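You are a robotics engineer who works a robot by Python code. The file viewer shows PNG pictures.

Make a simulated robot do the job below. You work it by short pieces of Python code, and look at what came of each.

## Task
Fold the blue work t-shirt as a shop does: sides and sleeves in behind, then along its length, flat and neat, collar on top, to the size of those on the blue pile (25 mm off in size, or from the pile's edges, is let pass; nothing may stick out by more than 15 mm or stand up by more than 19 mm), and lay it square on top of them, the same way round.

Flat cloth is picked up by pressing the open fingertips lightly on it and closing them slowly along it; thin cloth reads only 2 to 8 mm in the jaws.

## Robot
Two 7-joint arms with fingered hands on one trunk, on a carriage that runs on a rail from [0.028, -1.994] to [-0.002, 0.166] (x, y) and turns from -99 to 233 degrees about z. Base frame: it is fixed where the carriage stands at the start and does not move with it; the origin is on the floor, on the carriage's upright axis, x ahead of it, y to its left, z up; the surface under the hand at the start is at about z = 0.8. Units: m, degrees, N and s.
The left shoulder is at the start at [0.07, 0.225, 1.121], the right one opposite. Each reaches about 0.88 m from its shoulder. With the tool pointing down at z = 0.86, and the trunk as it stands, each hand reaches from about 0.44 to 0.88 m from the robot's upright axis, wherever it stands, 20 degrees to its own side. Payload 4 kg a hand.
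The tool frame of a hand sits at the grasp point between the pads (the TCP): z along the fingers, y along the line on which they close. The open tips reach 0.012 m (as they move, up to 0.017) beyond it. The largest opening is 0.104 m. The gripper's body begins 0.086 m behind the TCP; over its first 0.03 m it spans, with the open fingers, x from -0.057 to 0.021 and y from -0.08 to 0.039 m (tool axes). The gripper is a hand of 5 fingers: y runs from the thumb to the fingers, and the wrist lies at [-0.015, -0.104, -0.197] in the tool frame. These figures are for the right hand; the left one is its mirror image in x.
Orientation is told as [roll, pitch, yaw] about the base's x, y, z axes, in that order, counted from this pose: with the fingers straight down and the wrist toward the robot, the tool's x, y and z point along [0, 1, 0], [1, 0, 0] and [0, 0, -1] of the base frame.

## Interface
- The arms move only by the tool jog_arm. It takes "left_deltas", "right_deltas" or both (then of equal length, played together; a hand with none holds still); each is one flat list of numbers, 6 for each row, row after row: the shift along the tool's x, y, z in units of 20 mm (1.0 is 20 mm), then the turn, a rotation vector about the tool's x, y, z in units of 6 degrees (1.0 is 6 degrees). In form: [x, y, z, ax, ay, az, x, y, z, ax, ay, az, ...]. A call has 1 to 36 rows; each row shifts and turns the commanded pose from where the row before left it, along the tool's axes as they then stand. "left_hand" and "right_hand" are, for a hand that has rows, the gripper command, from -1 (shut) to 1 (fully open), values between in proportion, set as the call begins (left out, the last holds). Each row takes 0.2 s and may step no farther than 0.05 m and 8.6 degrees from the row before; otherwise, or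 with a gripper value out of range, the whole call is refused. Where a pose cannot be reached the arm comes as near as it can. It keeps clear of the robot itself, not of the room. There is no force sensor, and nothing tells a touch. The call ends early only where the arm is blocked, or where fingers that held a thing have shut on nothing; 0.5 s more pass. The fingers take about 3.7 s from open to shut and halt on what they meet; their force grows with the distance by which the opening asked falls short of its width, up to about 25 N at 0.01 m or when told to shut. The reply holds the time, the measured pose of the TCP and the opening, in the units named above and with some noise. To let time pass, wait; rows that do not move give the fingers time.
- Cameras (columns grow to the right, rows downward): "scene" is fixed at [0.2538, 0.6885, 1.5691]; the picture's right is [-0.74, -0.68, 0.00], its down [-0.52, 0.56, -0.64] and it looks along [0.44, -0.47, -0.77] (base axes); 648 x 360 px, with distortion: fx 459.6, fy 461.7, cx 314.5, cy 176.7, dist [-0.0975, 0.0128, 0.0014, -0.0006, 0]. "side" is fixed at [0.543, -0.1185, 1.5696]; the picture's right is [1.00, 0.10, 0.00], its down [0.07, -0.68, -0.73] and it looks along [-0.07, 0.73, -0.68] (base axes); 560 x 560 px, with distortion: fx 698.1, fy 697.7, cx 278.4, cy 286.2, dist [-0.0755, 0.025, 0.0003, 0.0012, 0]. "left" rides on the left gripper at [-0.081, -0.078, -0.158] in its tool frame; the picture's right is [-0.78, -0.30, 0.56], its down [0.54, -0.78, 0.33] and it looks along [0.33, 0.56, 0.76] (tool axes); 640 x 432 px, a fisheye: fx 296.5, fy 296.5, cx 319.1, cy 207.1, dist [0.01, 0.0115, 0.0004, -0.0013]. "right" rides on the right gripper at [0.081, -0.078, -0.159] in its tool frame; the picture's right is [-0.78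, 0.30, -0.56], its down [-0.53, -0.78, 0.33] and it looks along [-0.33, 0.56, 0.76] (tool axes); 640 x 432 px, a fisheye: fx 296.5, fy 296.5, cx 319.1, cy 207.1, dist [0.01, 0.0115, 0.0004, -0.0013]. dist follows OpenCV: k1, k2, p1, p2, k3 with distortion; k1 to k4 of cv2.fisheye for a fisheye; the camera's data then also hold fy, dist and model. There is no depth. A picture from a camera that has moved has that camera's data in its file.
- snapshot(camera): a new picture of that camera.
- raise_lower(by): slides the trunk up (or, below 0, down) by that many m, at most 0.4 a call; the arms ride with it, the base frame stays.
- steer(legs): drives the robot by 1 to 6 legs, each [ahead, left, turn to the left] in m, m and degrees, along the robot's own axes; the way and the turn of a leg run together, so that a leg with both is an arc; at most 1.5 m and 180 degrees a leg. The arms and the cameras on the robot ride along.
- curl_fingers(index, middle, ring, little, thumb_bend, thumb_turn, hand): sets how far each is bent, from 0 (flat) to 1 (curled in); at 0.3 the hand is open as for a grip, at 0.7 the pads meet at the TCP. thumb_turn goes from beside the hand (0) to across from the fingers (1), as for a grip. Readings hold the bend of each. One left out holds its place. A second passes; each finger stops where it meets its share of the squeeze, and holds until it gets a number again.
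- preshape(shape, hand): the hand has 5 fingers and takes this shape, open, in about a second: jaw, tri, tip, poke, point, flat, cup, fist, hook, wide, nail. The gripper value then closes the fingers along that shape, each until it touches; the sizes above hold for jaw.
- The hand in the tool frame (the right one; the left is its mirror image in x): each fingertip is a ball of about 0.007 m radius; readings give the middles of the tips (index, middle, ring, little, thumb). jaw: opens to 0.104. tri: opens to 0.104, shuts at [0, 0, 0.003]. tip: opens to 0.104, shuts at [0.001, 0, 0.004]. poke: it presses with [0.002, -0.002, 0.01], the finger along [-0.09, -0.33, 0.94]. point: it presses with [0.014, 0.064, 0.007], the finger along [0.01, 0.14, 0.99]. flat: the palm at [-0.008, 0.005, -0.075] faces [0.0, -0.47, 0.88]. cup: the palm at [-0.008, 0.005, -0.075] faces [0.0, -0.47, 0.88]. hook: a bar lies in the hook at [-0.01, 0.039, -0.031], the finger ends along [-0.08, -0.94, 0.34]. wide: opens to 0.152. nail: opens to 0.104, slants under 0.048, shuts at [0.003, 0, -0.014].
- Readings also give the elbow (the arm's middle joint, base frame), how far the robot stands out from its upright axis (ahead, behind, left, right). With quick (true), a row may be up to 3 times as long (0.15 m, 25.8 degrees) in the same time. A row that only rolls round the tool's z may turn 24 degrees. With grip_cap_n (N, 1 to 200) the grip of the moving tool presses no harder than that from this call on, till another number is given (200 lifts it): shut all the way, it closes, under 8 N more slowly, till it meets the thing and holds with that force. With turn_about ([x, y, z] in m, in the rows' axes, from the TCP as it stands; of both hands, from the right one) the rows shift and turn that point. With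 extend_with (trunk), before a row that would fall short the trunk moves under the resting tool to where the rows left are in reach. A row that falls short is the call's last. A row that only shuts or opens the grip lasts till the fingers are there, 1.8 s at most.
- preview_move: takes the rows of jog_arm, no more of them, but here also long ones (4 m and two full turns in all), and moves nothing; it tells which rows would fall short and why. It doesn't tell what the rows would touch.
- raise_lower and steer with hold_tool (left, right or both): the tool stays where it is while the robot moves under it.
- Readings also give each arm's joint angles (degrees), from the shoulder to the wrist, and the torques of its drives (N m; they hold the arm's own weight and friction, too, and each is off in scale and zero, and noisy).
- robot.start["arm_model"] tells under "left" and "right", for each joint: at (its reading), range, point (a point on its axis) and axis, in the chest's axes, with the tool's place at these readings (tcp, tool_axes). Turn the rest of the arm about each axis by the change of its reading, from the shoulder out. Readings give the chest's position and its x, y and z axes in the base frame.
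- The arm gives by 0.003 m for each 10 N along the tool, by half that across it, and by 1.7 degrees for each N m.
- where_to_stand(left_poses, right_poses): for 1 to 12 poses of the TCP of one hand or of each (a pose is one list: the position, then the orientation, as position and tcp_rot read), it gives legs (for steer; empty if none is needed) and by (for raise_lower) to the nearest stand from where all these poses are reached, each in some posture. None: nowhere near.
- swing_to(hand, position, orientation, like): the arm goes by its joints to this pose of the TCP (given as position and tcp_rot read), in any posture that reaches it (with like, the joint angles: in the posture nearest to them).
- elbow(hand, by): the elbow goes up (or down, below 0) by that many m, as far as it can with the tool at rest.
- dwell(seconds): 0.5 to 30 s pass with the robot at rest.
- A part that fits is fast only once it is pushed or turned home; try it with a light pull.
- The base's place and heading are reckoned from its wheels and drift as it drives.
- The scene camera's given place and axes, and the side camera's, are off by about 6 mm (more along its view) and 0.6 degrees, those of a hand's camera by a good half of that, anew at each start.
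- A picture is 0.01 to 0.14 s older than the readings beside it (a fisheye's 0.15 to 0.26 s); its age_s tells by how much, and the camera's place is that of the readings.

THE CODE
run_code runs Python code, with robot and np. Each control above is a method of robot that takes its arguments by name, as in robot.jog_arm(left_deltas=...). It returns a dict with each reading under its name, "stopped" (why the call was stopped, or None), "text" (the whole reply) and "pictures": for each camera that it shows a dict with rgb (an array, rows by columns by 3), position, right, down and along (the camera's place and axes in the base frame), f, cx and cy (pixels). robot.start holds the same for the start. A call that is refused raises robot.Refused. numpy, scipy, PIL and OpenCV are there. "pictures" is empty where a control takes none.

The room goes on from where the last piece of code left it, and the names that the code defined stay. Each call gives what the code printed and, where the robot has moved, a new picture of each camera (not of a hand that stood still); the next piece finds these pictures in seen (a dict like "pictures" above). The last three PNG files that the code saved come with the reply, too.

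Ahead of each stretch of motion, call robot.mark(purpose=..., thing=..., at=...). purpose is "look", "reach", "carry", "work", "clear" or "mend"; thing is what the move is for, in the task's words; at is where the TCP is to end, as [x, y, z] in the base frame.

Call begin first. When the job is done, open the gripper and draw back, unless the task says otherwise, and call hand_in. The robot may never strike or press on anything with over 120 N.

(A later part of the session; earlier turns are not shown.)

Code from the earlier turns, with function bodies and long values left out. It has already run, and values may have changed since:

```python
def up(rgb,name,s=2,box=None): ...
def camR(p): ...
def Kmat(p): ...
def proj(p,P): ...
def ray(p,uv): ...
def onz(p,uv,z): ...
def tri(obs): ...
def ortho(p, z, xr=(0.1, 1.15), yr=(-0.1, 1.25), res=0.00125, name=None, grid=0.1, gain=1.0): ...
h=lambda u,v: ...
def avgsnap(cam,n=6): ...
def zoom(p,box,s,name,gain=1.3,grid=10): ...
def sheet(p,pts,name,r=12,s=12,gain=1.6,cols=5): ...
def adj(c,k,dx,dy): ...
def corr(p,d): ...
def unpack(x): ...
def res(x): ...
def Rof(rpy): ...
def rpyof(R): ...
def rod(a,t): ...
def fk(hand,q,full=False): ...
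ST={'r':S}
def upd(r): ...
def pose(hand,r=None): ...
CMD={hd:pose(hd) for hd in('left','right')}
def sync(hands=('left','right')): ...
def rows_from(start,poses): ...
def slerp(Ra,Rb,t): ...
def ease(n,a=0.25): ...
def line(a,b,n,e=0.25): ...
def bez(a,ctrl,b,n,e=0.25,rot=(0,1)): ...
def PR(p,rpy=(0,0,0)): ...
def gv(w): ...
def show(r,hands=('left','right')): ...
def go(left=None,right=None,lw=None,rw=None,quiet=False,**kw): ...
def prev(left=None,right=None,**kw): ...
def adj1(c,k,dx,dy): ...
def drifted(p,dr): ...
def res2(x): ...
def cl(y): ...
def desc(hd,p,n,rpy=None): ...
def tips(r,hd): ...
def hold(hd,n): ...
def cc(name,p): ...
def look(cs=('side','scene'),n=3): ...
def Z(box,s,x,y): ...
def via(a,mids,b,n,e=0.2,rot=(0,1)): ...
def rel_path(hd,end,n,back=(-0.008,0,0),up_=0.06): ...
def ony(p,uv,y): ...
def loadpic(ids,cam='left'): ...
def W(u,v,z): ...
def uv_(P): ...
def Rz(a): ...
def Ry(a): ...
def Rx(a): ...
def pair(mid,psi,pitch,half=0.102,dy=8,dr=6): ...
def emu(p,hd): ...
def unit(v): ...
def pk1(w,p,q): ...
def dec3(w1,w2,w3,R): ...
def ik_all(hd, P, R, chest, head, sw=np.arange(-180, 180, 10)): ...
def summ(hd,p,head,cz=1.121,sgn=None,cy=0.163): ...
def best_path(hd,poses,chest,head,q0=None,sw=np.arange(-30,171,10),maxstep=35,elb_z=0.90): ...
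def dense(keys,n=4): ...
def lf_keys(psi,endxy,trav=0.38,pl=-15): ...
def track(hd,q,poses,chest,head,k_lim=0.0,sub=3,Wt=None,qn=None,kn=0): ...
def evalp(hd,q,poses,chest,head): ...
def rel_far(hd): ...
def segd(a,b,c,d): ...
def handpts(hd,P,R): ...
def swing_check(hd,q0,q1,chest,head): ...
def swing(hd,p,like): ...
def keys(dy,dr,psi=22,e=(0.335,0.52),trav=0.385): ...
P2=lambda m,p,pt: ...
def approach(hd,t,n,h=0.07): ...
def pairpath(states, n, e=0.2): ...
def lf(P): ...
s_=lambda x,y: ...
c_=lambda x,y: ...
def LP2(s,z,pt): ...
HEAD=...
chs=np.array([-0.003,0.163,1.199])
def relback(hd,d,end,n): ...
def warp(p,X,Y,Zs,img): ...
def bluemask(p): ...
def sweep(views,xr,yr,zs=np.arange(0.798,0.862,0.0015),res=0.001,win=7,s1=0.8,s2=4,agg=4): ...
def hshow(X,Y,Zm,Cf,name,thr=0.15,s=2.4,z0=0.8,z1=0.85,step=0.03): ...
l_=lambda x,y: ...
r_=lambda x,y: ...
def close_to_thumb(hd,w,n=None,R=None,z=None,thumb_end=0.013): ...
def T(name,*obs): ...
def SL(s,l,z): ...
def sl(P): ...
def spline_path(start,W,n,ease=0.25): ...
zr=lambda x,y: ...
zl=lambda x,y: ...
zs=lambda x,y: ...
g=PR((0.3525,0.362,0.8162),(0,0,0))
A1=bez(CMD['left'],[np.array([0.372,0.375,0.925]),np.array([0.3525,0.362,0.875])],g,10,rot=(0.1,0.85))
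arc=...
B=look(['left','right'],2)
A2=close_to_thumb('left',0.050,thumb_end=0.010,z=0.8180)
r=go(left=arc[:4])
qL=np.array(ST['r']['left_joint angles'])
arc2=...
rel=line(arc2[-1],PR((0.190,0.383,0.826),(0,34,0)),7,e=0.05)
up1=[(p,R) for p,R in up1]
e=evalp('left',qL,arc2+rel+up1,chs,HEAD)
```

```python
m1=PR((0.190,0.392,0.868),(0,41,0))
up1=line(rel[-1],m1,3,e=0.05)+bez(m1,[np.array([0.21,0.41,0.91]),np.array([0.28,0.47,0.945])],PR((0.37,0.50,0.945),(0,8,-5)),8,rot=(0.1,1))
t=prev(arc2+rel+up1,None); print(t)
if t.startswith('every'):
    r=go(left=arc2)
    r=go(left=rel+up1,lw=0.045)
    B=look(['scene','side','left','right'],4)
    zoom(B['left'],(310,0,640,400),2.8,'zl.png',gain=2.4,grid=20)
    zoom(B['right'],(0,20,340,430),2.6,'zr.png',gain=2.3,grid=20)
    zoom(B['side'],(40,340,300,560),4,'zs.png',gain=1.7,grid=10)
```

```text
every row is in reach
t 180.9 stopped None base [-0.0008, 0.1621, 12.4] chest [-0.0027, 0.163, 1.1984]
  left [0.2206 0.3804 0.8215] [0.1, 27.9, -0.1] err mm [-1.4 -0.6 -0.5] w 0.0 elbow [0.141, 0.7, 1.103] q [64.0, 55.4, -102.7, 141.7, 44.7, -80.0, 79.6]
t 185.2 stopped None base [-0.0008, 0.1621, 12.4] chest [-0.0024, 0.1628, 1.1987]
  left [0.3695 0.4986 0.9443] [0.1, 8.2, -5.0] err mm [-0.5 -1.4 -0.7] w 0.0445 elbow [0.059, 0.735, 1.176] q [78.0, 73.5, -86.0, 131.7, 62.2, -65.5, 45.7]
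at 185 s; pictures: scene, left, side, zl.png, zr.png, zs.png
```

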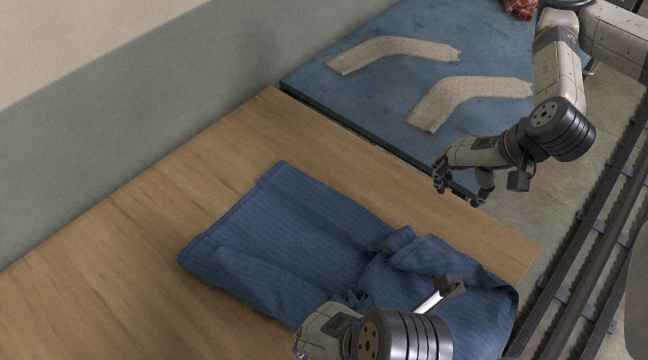

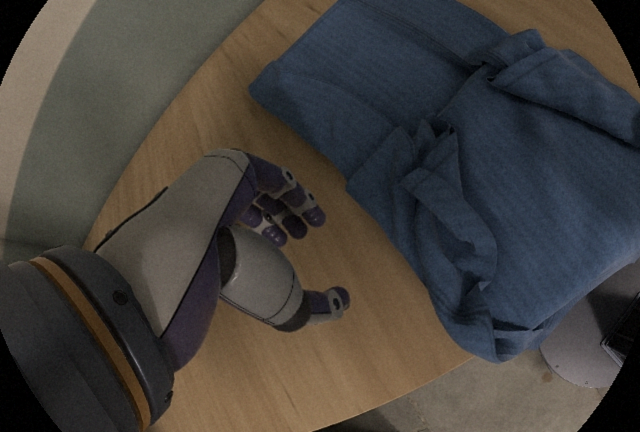

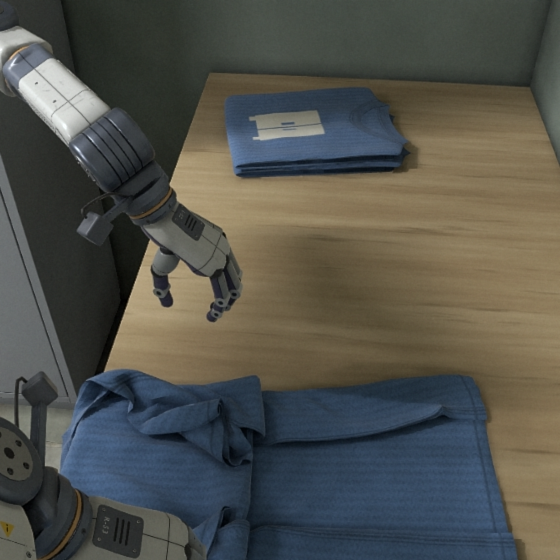

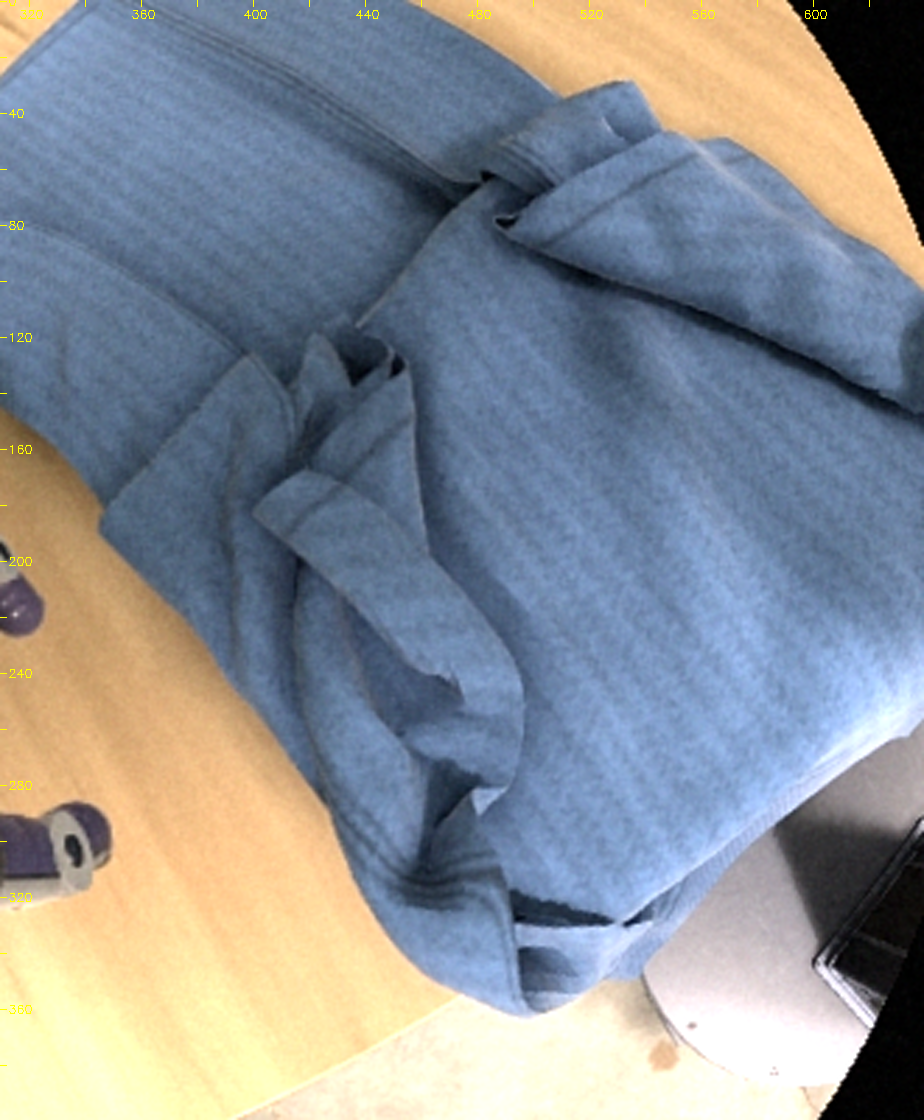

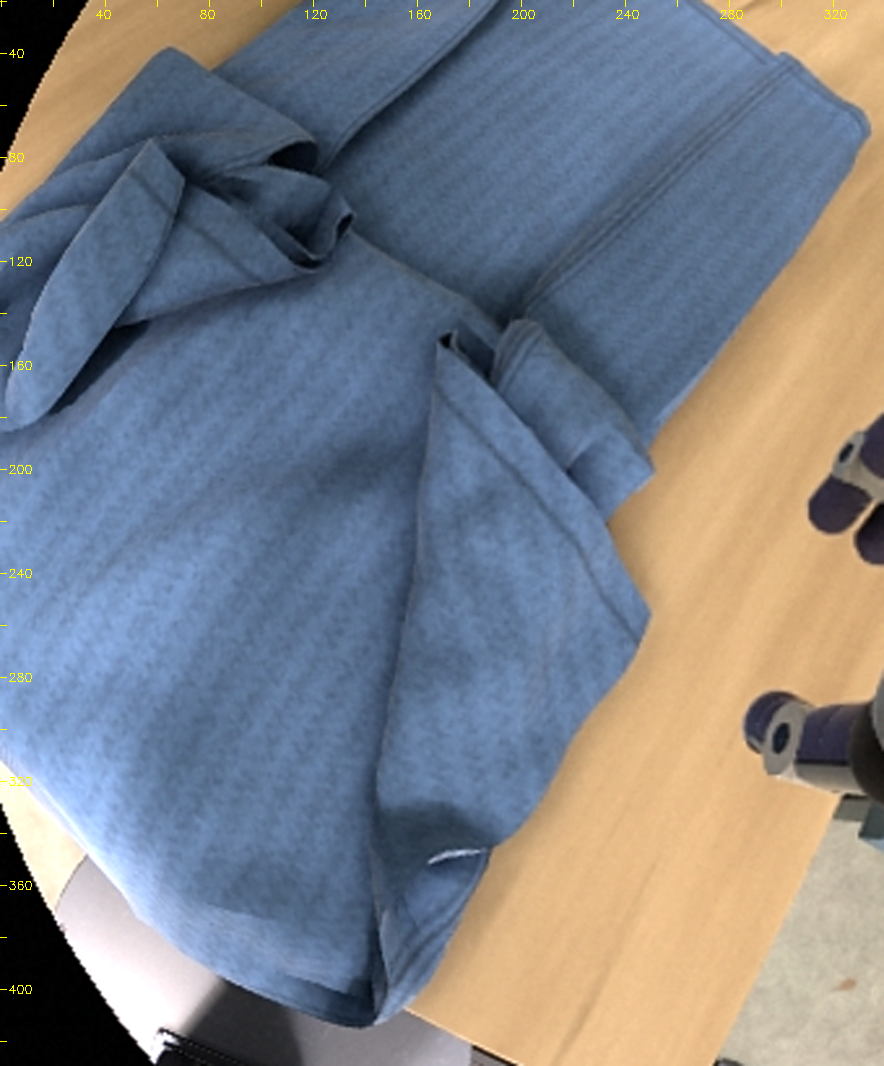

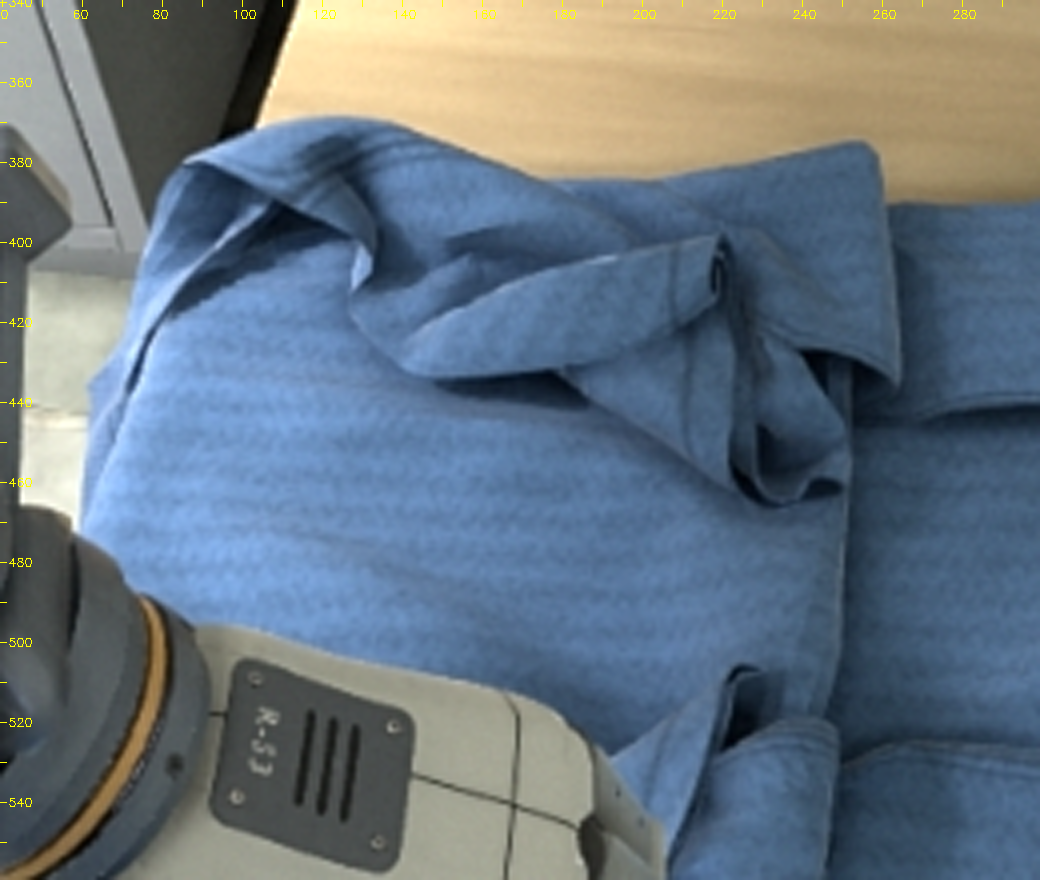

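```python
from scipy.spatial.transform import Rotation as Rot
def PT(p,yaw,tilt=0,pitch=0):
    R=PR(p,(0,pitch,yaw))[1] if yaw==0 else Rot.from_euler('z',yaw,degrees=True).as_matrix()@PR(p,(0,pitch,0))[1]
    return (np.array(p,float),R@Rot.from_euler('y',tilt,degrees=True).as_matrix())
print(np.round(PT((0,0,0),-55,0,10)[1]-PR((0,0,0),(0,10,-55))[1],6))
def tips(hd,P,w):
    s=-1 if hd=='left' else 1
    h=w/2+0.007
    loc={'idx':(0.006*s,h,0.004),'mid':(-0.011*s,h,0.004),'ring':(-0.028*s,h+0.001,0.0),'lit':(-0.043*s,h+0.002,-0.013),'thumb':(0,-h-0.002,0.003)}
    return {k:np.round(P[0]+P[1]@np.array(v),4) for k,v in loc.items()}
qL=np.array(ST['r']['left_joint angles'])
for yaw,tilt in ((-55,12),(-60,16),(-65,20)):
    g=PT((0.693,0.472,0.8158),yaw,tilt)
    A1=bez(CMD['left'],[np.array([0.60,0.50,0.94]),np.array([0.693,0.472,0.90])],g,16,rot=(0.0,0.8))
    e=evalp('left',qL,A1,chs,HEAD); print(yaw,tilt,round(e[0],1),round(e[1],4),np.round(e[2][-1])); print(tips('left',g,0.045))
ortho(B['side'],0.813,(0.60,0.80),(0.36,0.56),res=0.00025,name='o2.png',grid=0.02,gain=1.5)
ortho(B['scene'],0.813,(0.60,0.80),(0.36,0.56),res=0.00025,name='o1.png',grid=0.02,gain=1.7)
```

```text
[[ 0.  0.  0.]
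 [-0. -0.  0.]
 [ 0.  0.  0.]]
-55 12 41.4 0.0 [ 69.  18. -78.  36. 103. -48. -68.]
{'idx': array([0.7058, 0.4449, 0.8106]), 'mid': array([0.7194, 0.4545, 0.8142]), 'ring': array([0.7329, 0.4627, 0.8216]), 'lit': array([0.7433, 0.4688, 0.8375]), 'thumb': array([0.6754, 0.4982, 0.8129])}
-60 16 42.9 0.0 [ 69.  20. -78.  39. 103. -46. -73.]
{'idx': array([0.7037, 0.4441, 0.8103]), 'mid': array([0.7179, 0.4523, 0.815 ]), 'ring': array([0.7316, 0.459 , 0.8235]), 'lit': array([0.7414, 0.4636, 0.8401]), 'thumb': array([0.678 , 0.4997, 0.8129])}
-65 20 44.2 0.0 [ 68.  21. -78.  41. 105. -45. -80.]
{'idx': array([0.7016, 0.4435, 0.81  ]), 'mid': array([0.7161, 0.4502, 0.8158]), 'ring': array([0.7297, 0.4555, 0.8254]), 'lit': array([0.7389, 0.4586, 0.8427]), 'thumb': array([0.6806, 0.501 , 0.813 ])}
at 185 s; pictures: o2.png, o1.png
```

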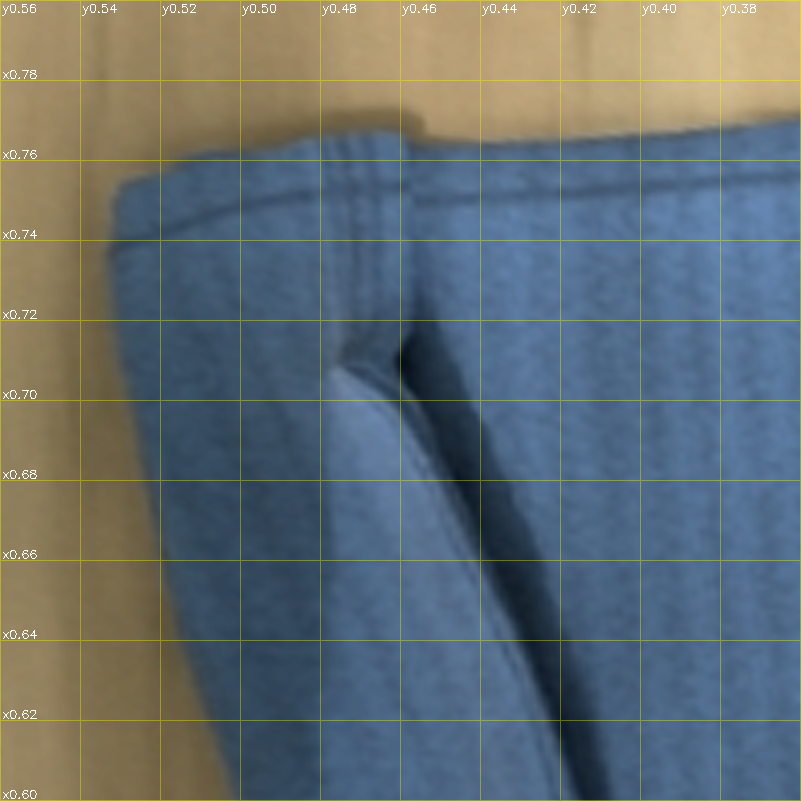

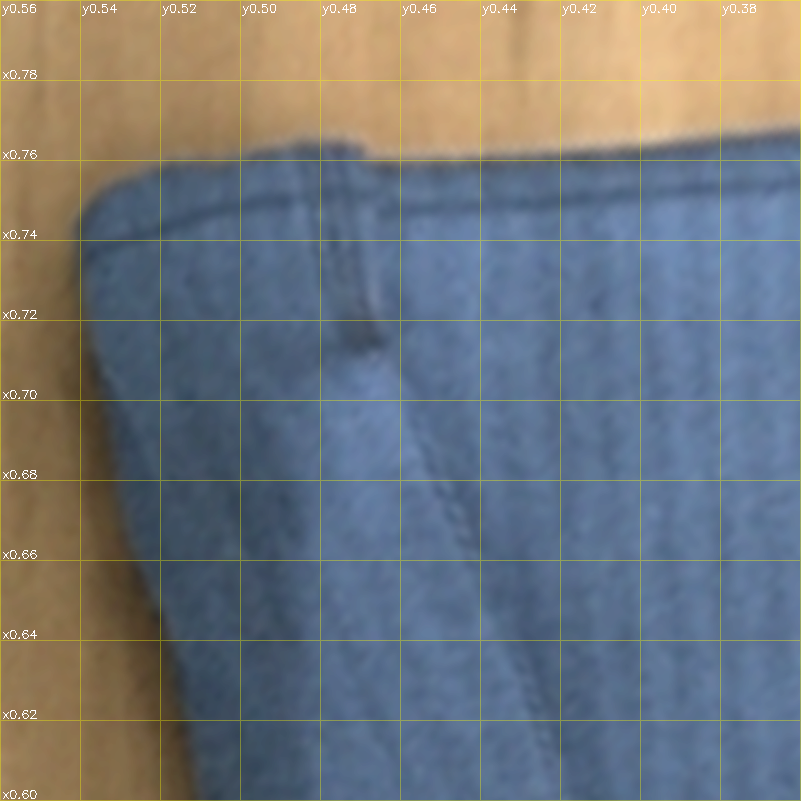

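```python
g=PT((0.7065,0.4665,0.8160),-62,17,-2.5)
print(tips('left',g,0.043))
A1=bez(CMD['left'],[np.array([0.60,0.50,0.94]),np.array([0.7065,0.4665,0.895])],g,16,rot=(0.0,0.8))
e=evalp('left',qL,A1,chs,HEAD); print(round(e[0],1),round(e[1],4),np.round(e[2][-1]))
t=prev(A1,None); print(t)
if t.startswith('every'):
    robot.mark(purpose='mend',thing='left side flap at the hem of the blue work t-shirt',at=list(g[0]))
    r=go(left=A1,lw=0.043)
    B=look(['left','side'],2)
    zoom(B['left'],(240,140,480,360),4,'zl.png',gain=2.0,grid=20)
    zoom(B['side'],(380,330,520,470),6,'zs.png',gain=1.6,grid=10)
```

```text
{'idx': array([0.7159, 0.439 , 0.8117]), 'mid': array([0.7302, 0.4468, 0.8166]), 'ring': array([0.7438, 0.4534, 0.8255]), 'lit': array([0.7532, 0.4581, 0.8423]), 'thumb': array([0.693 , 0.4937, 0.8118])}
39.1 0.0 [ 69.  16. -75.  31. 108. -48. -83.]
every row is in reach
t 188.9 stopped None base [-0.0008, 0.1621, 12.4] chest [-0.0031, 0.1627, 1.1992]
  left [0.7046 0.465  0.8162] [17.0, -2.2, -62.0] err mm [-1.9 -1.5  0.2] w 0.0427 elbow [0.302, 0.541, 1.08] q [67.9, 16.5, -73.5, 32.8, 104.8, -47.8, -81.3]
at 191 s; pictures: scene, left, side, zl.png, zs.png
```

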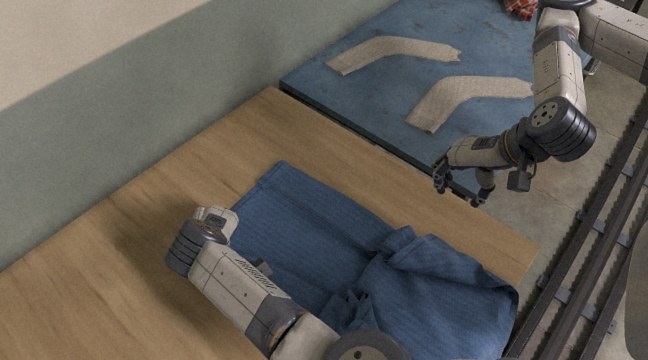

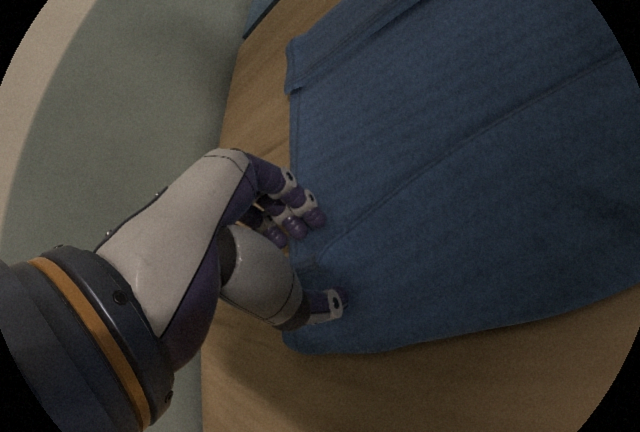

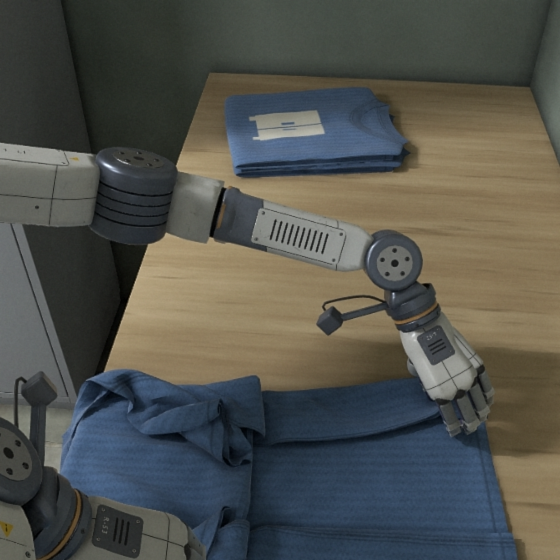

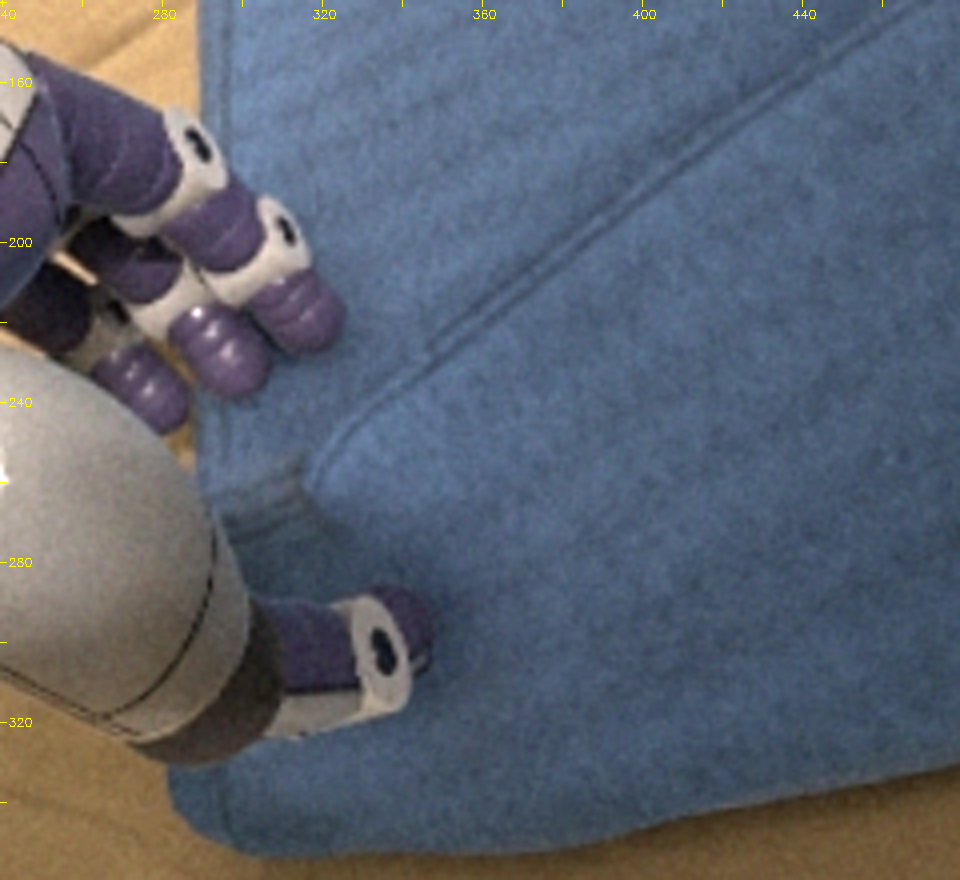

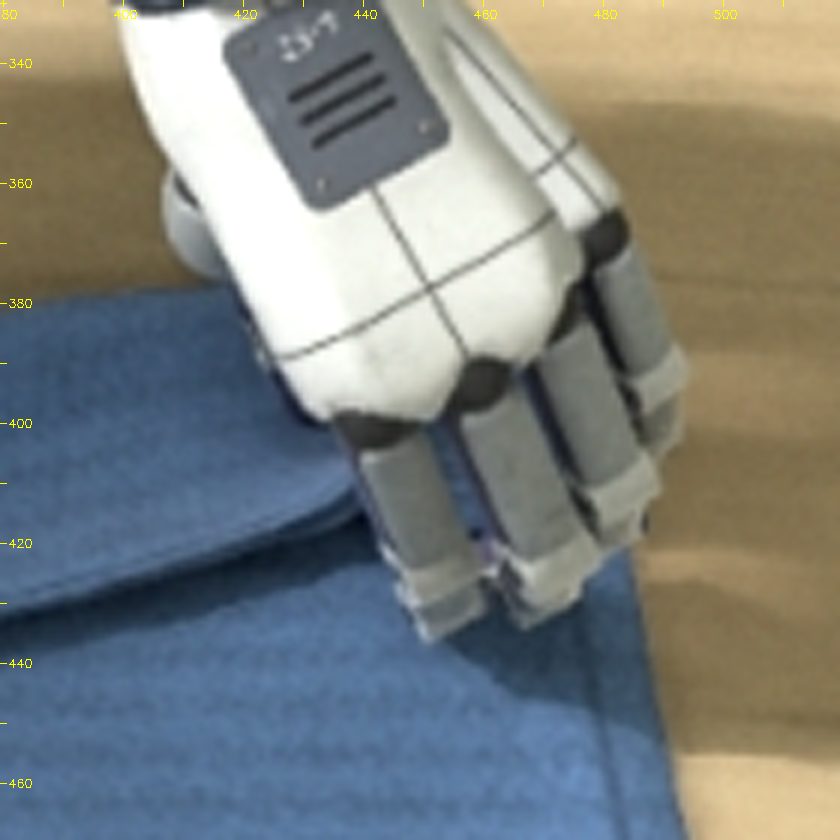

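```python
A2=close_to_thumb('left',0.043,thumb_end=0.010,z=0.8160)
r=go(left=A2,lw=0)
p0,Rh=CMD['left']
H1=[(p0+np.array(d),Rh) for d in ((0.001,-0.003,0.005),(0.003,-0.011,0.011),(0.005,-0.022,0.014),(0.007,-0.034,0.014),(0.009,-0.045,0.011),(0.010,-0.052,0.007))]
print(prev(H1,None))
r=go(left=H1)
B=look(['left','side','scene'],3)
zoom(B['left'],(220,140,520,432),3.3,'zl.png',gain=2.0,grid=20)
ortho(B['left'],0.808,(0.55,0.80),(0.33,0.58),res=0.0003,name='o2.png',grid=0.02,gain=2.0)
```

```text
t 192.8 stopped None base [-0.0008, 0.1621, 12.4] chest [-0.0031, 0.1627, 1.1992]
  left [0.6965 0.4803 0.8163] [17.0, -2.3, -62.0] err mm [-1.3 -2.5  0.3] w 0.0 elbow [0.2951, 0.557, 1.082] q [68.2, 19.6, -76.0, 35.7, 107.6, -47.2, -81.6]
every row is in reach
t 194.7 stopped None base [-0.0008, 0.1621, 12.4] chest [-0.0027, 0.1628, 1.1992]
  left [0.7068 0.4292 0.8226] [17.0, -2.3, -62.0] err mm [-1.  -1.6 -0.4] w 0.0 elbow [0.305, 0.538, 1.084] q [68.9, 16.1, -77.5, 38.0, 103.3, -44.9, -74.0]
at 195 s; pictures: scene, left, side, zl.png, o2.png
```

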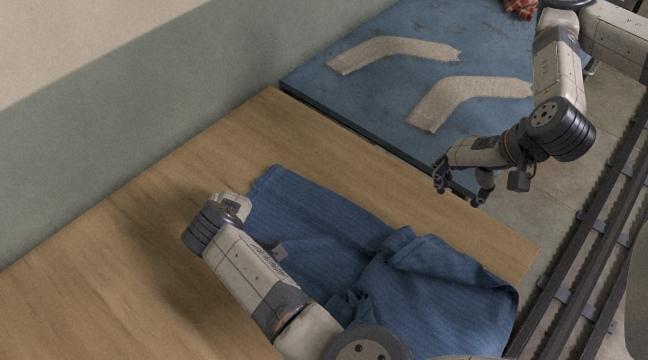

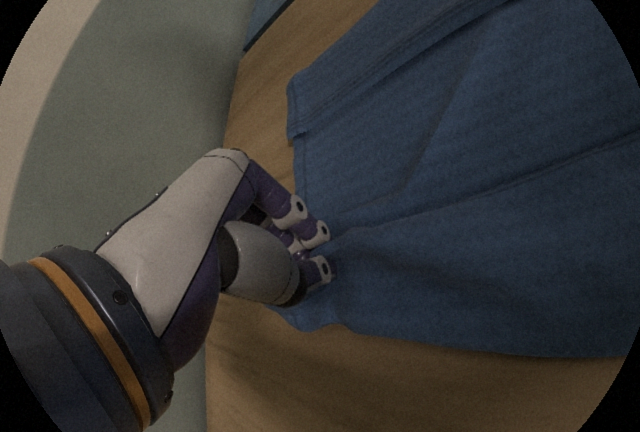

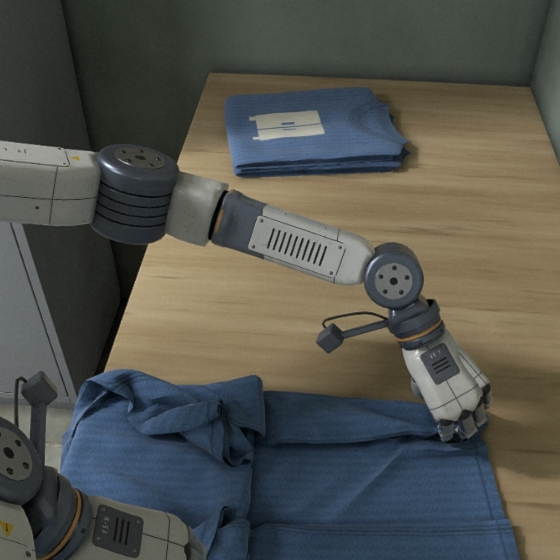

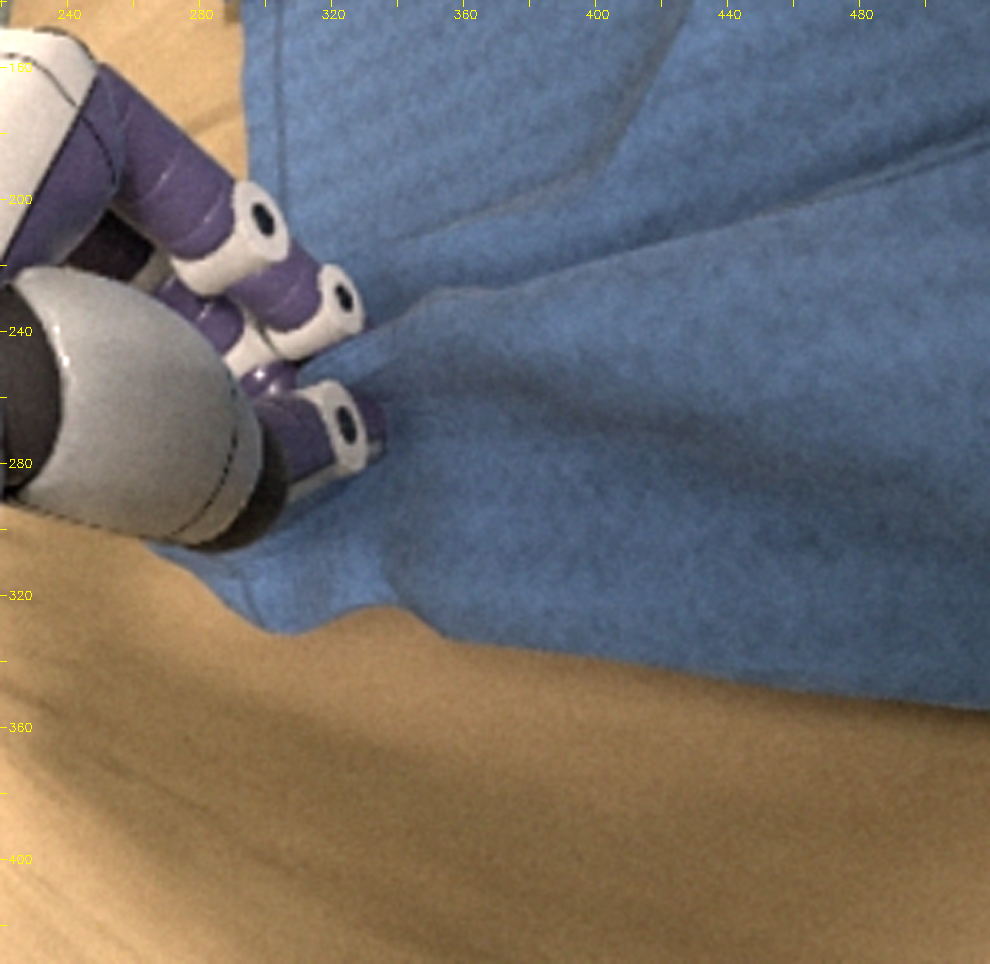

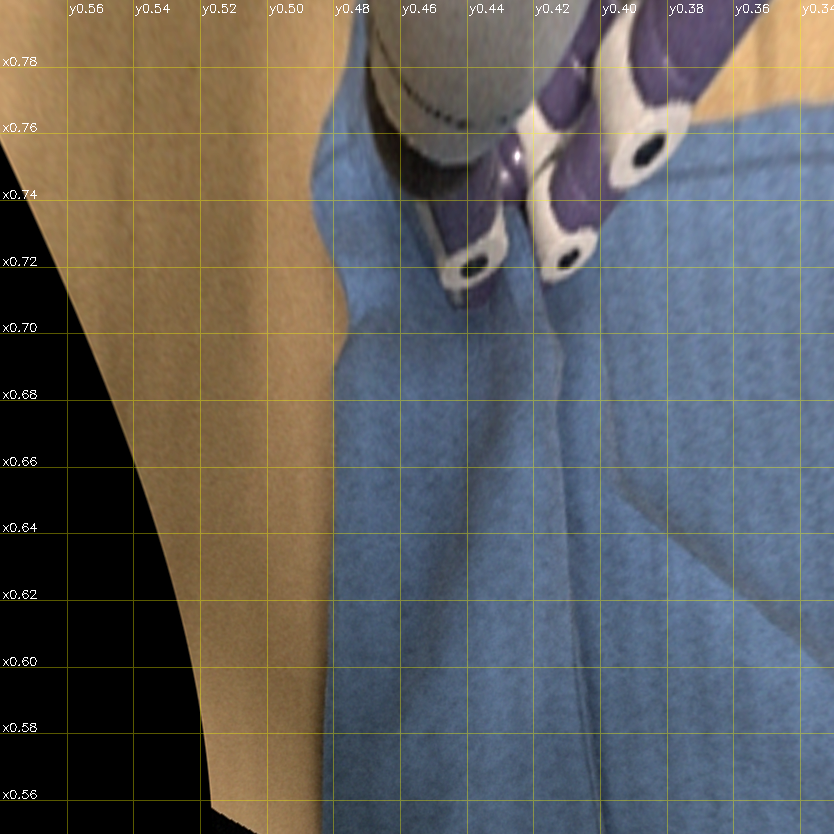

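```python
B=look(['left','side','scene','right'],6)
zoom(B['side'],(330,370,540,560),5,'zs.png',gain=1.6,grid=10)
ortho(B['scene'],0.808,(0.45,0.85),(0.16,0.56),res=0.0004,name='o1.png',grid=0.05,gain=1.7)
zoom(B['right'],(150,0,350,130),5,'zr.png',gain=2.2,grid=20)
```

```text
at 195 s; pictures: zs.png, o1.png, zr.png
```

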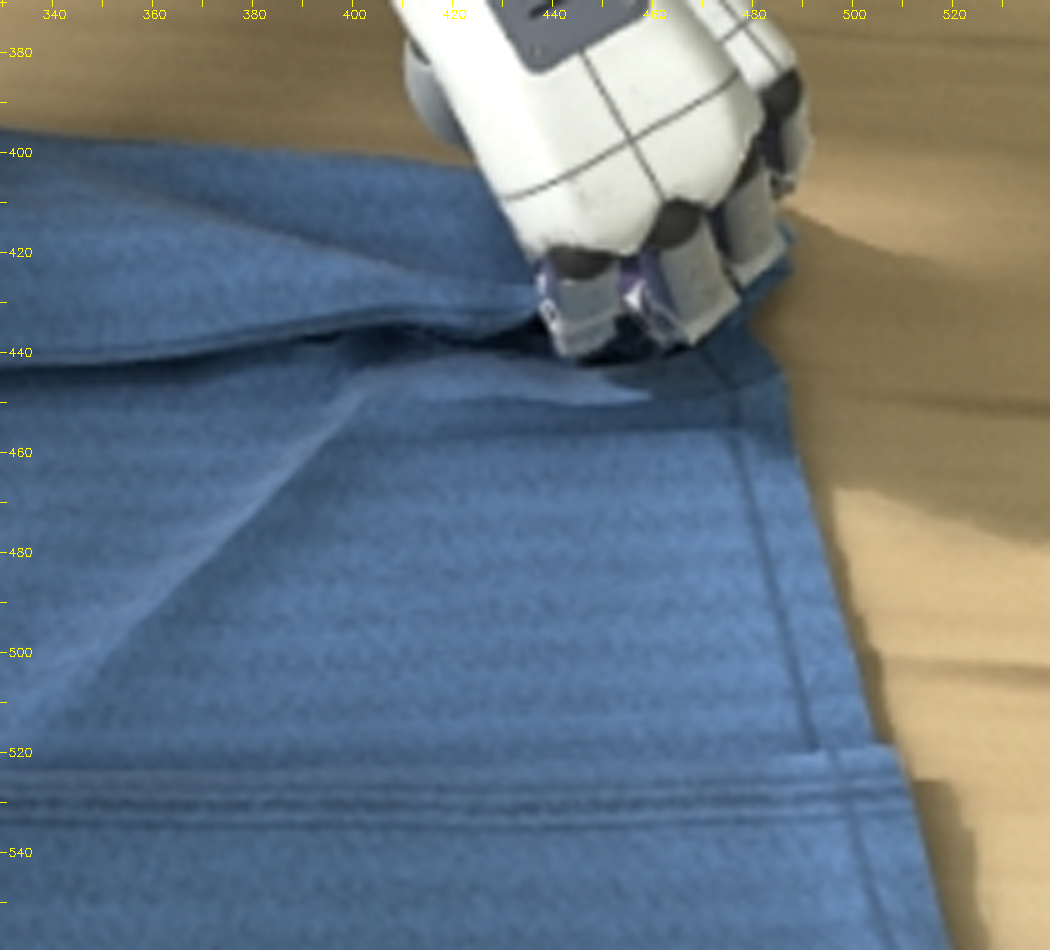

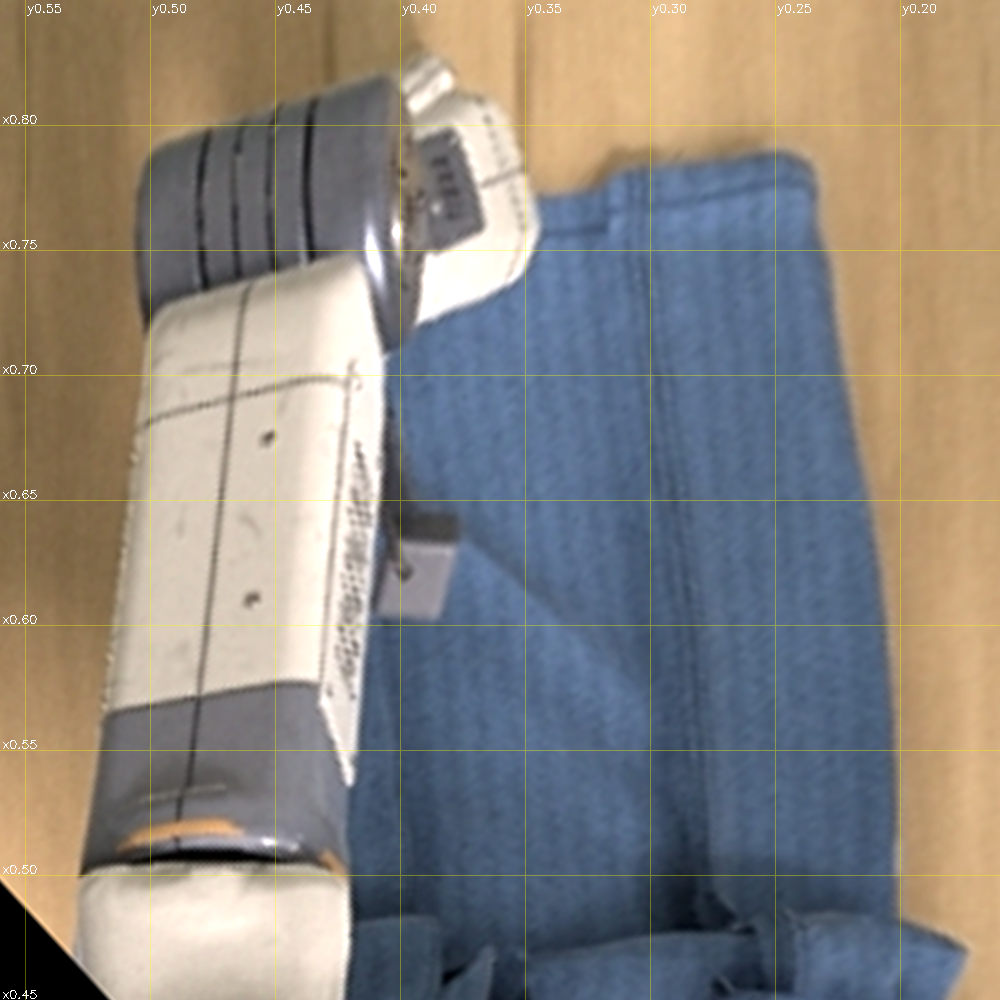

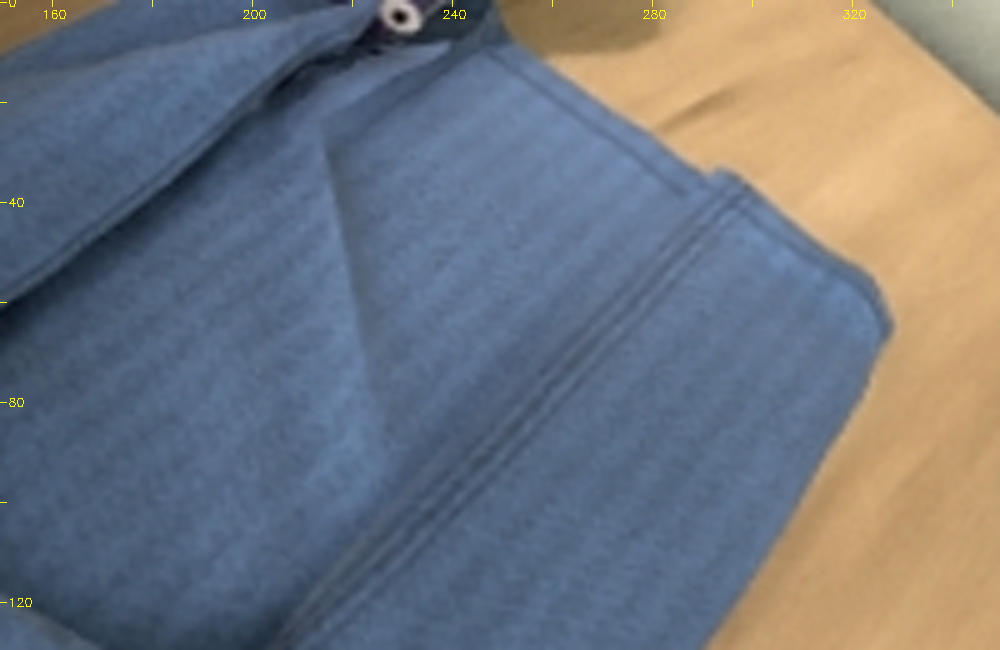

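```python
p1=CMD['left'][0]
H2=[(p1+np.array(d),Rh) for d in ((-0.001,0.007,0.004),(-0.003,0.020,0.012),(-0.005,0.034,0.022),(-0.007,0.045,0.032),(-0.007,0.050,0.038))]
print(prev(H2,None))
r=go(left=H2)
B=look(['left','side','scene','right'],4)
zoom(B['side'],(330,350,540,540),5,'zs.png',gain=1.6,grid=10)
zoom(B['left'],(220,140,520,432),3.3,'zl.png',gain=2.0,grid=20)
```

```text
every row is in reach
t 196.4 stopped None base [-0.0008, 0.1621, 12.4] chest [-0.0027, 0.1629, 1.2002]
  left [0.6994 0.4786 0.8603] [17.0, -2.3, -62.0] err mm [-1.4 -2.2 -0.7] w 0.0 elbow [0.293, 0.573, 1.103] q [71.7, 22.4, -77.2, 41.8, 105.7, -49.0, -75.1]
at 197 s; pictures: scene, left, side, zs.png, zl.png
```

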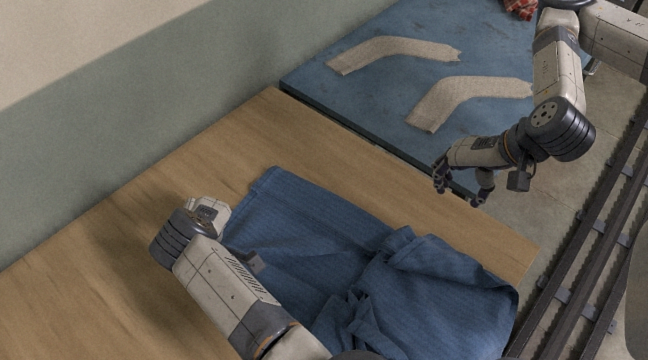

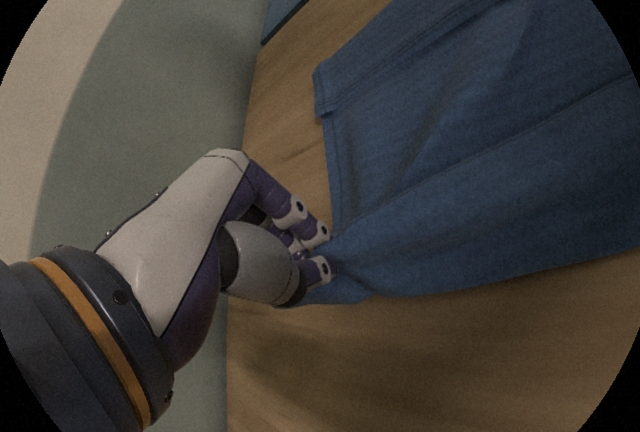

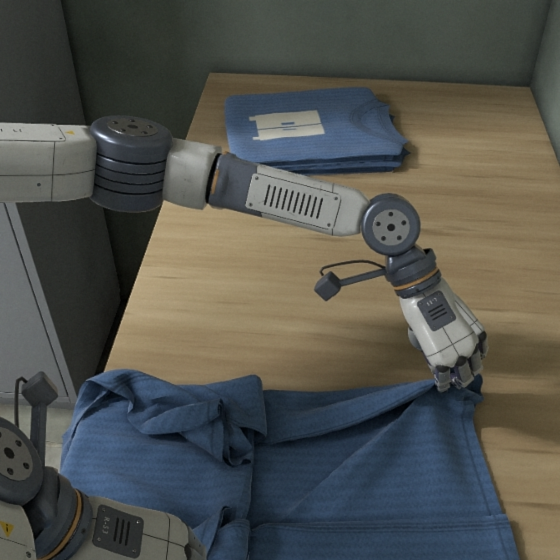

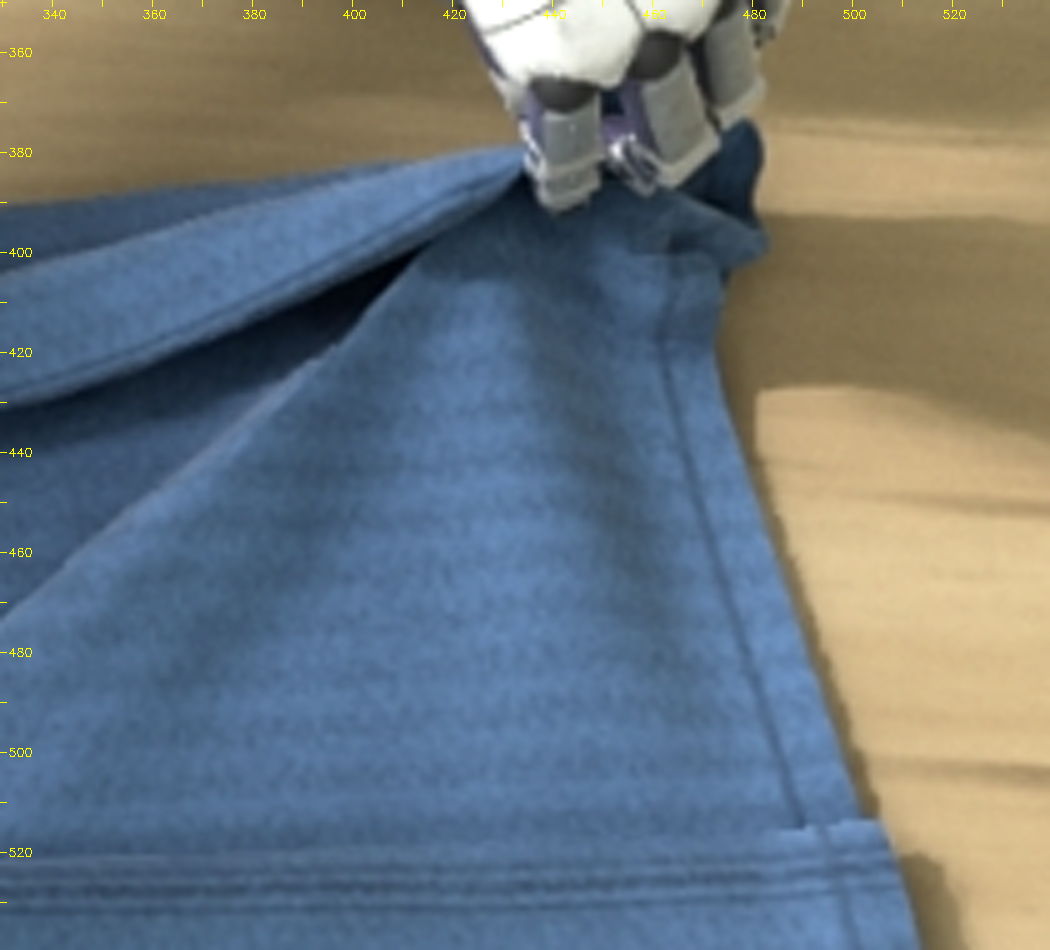

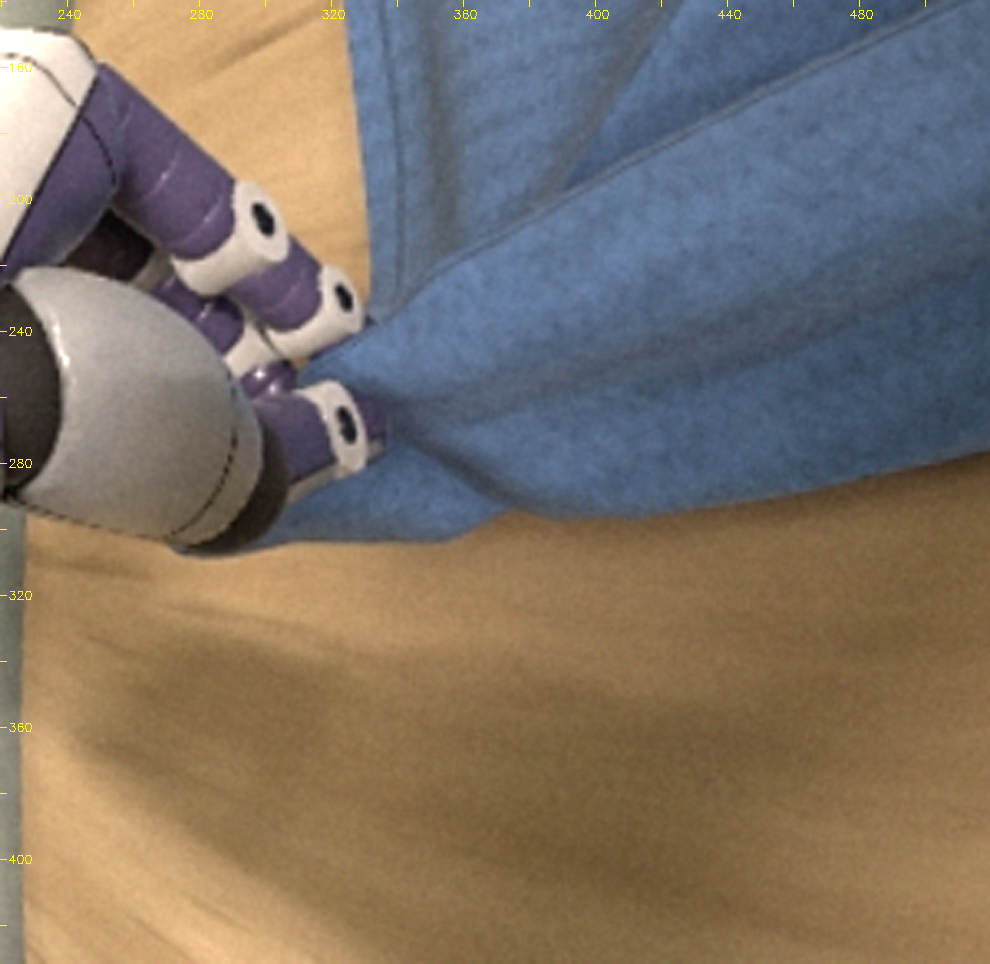

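```python
p1=CMD['left'][0]
gd=PT((0.6995,0.486,0.8165),-62,17,-1)
D1=line(CMD['left'],gd,4)
r=go(left=D1)
ty=gd[1][:,1].copy(); ty[2]=0; ty/=np.linalg.norm(ty)
O=[]
n=8
for i in range(1,n+1):
    f=i/n
    O.append(PT(gd[0]+ty*0.0205*min(1,f*1.05)+np.array([0,0,0.003*max(0,f-0.5)*2]),-62,17,-1-6*max(0,f-0.5)*2))
print(tips('left',O[-1],0.043))
r=go(left=O,lw=0.043)
B=look(['left','side','scene','right'],4)
zoom(B['side'],(330,350,540,540),5,'zs.png',gain=1.6,grid=10)
zoom(B['left'],(220,140,520,432),3.3,'zl.png',gain=2.0,grid=20)
```

```text
t 197.9 stopped None base [-0.0008, 0.1621, 12.4] chest [-0.0033, 0.1626, 1.2002]
  left [0.6983 0.4834 0.8174] [17.3, -1.0, -62.0] err mm [-1.2 -2.6  0.9] w 0.0 elbow [0.298, 0.552, 1.084] q [68.4, 18.6, -75.1, 34.1, 105.7, -48.2, -81.6]
{'idx': array([0.7187, 0.4402, 0.8174]), 'mid': array([0.7328, 0.4483, 0.8224]), 'ring': array([0.746 , 0.4555, 0.8312]), 'lit': array([0.7549, 0.4614, 0.848 ]), 'thumb': array([0.6959, 0.4947, 0.8129])}
t 200.2 stopped None base [-0.0008, 0.1621, 12.4] chest [-0.0028, 0.1632, 1.2001]
  left [0.7079 0.4669 0.8185] [17.0, -6.9, -62.0] err mm [-1.2 -1.  -1. ] w 0.024 elbow [0.3, 0.542, 1.075] q [66.7, 16.7, -70.0, 30.9, 109.5, -47.9, -87.2]
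at 200 s; pictures: scene, left, side, zs.png, zl.png
```

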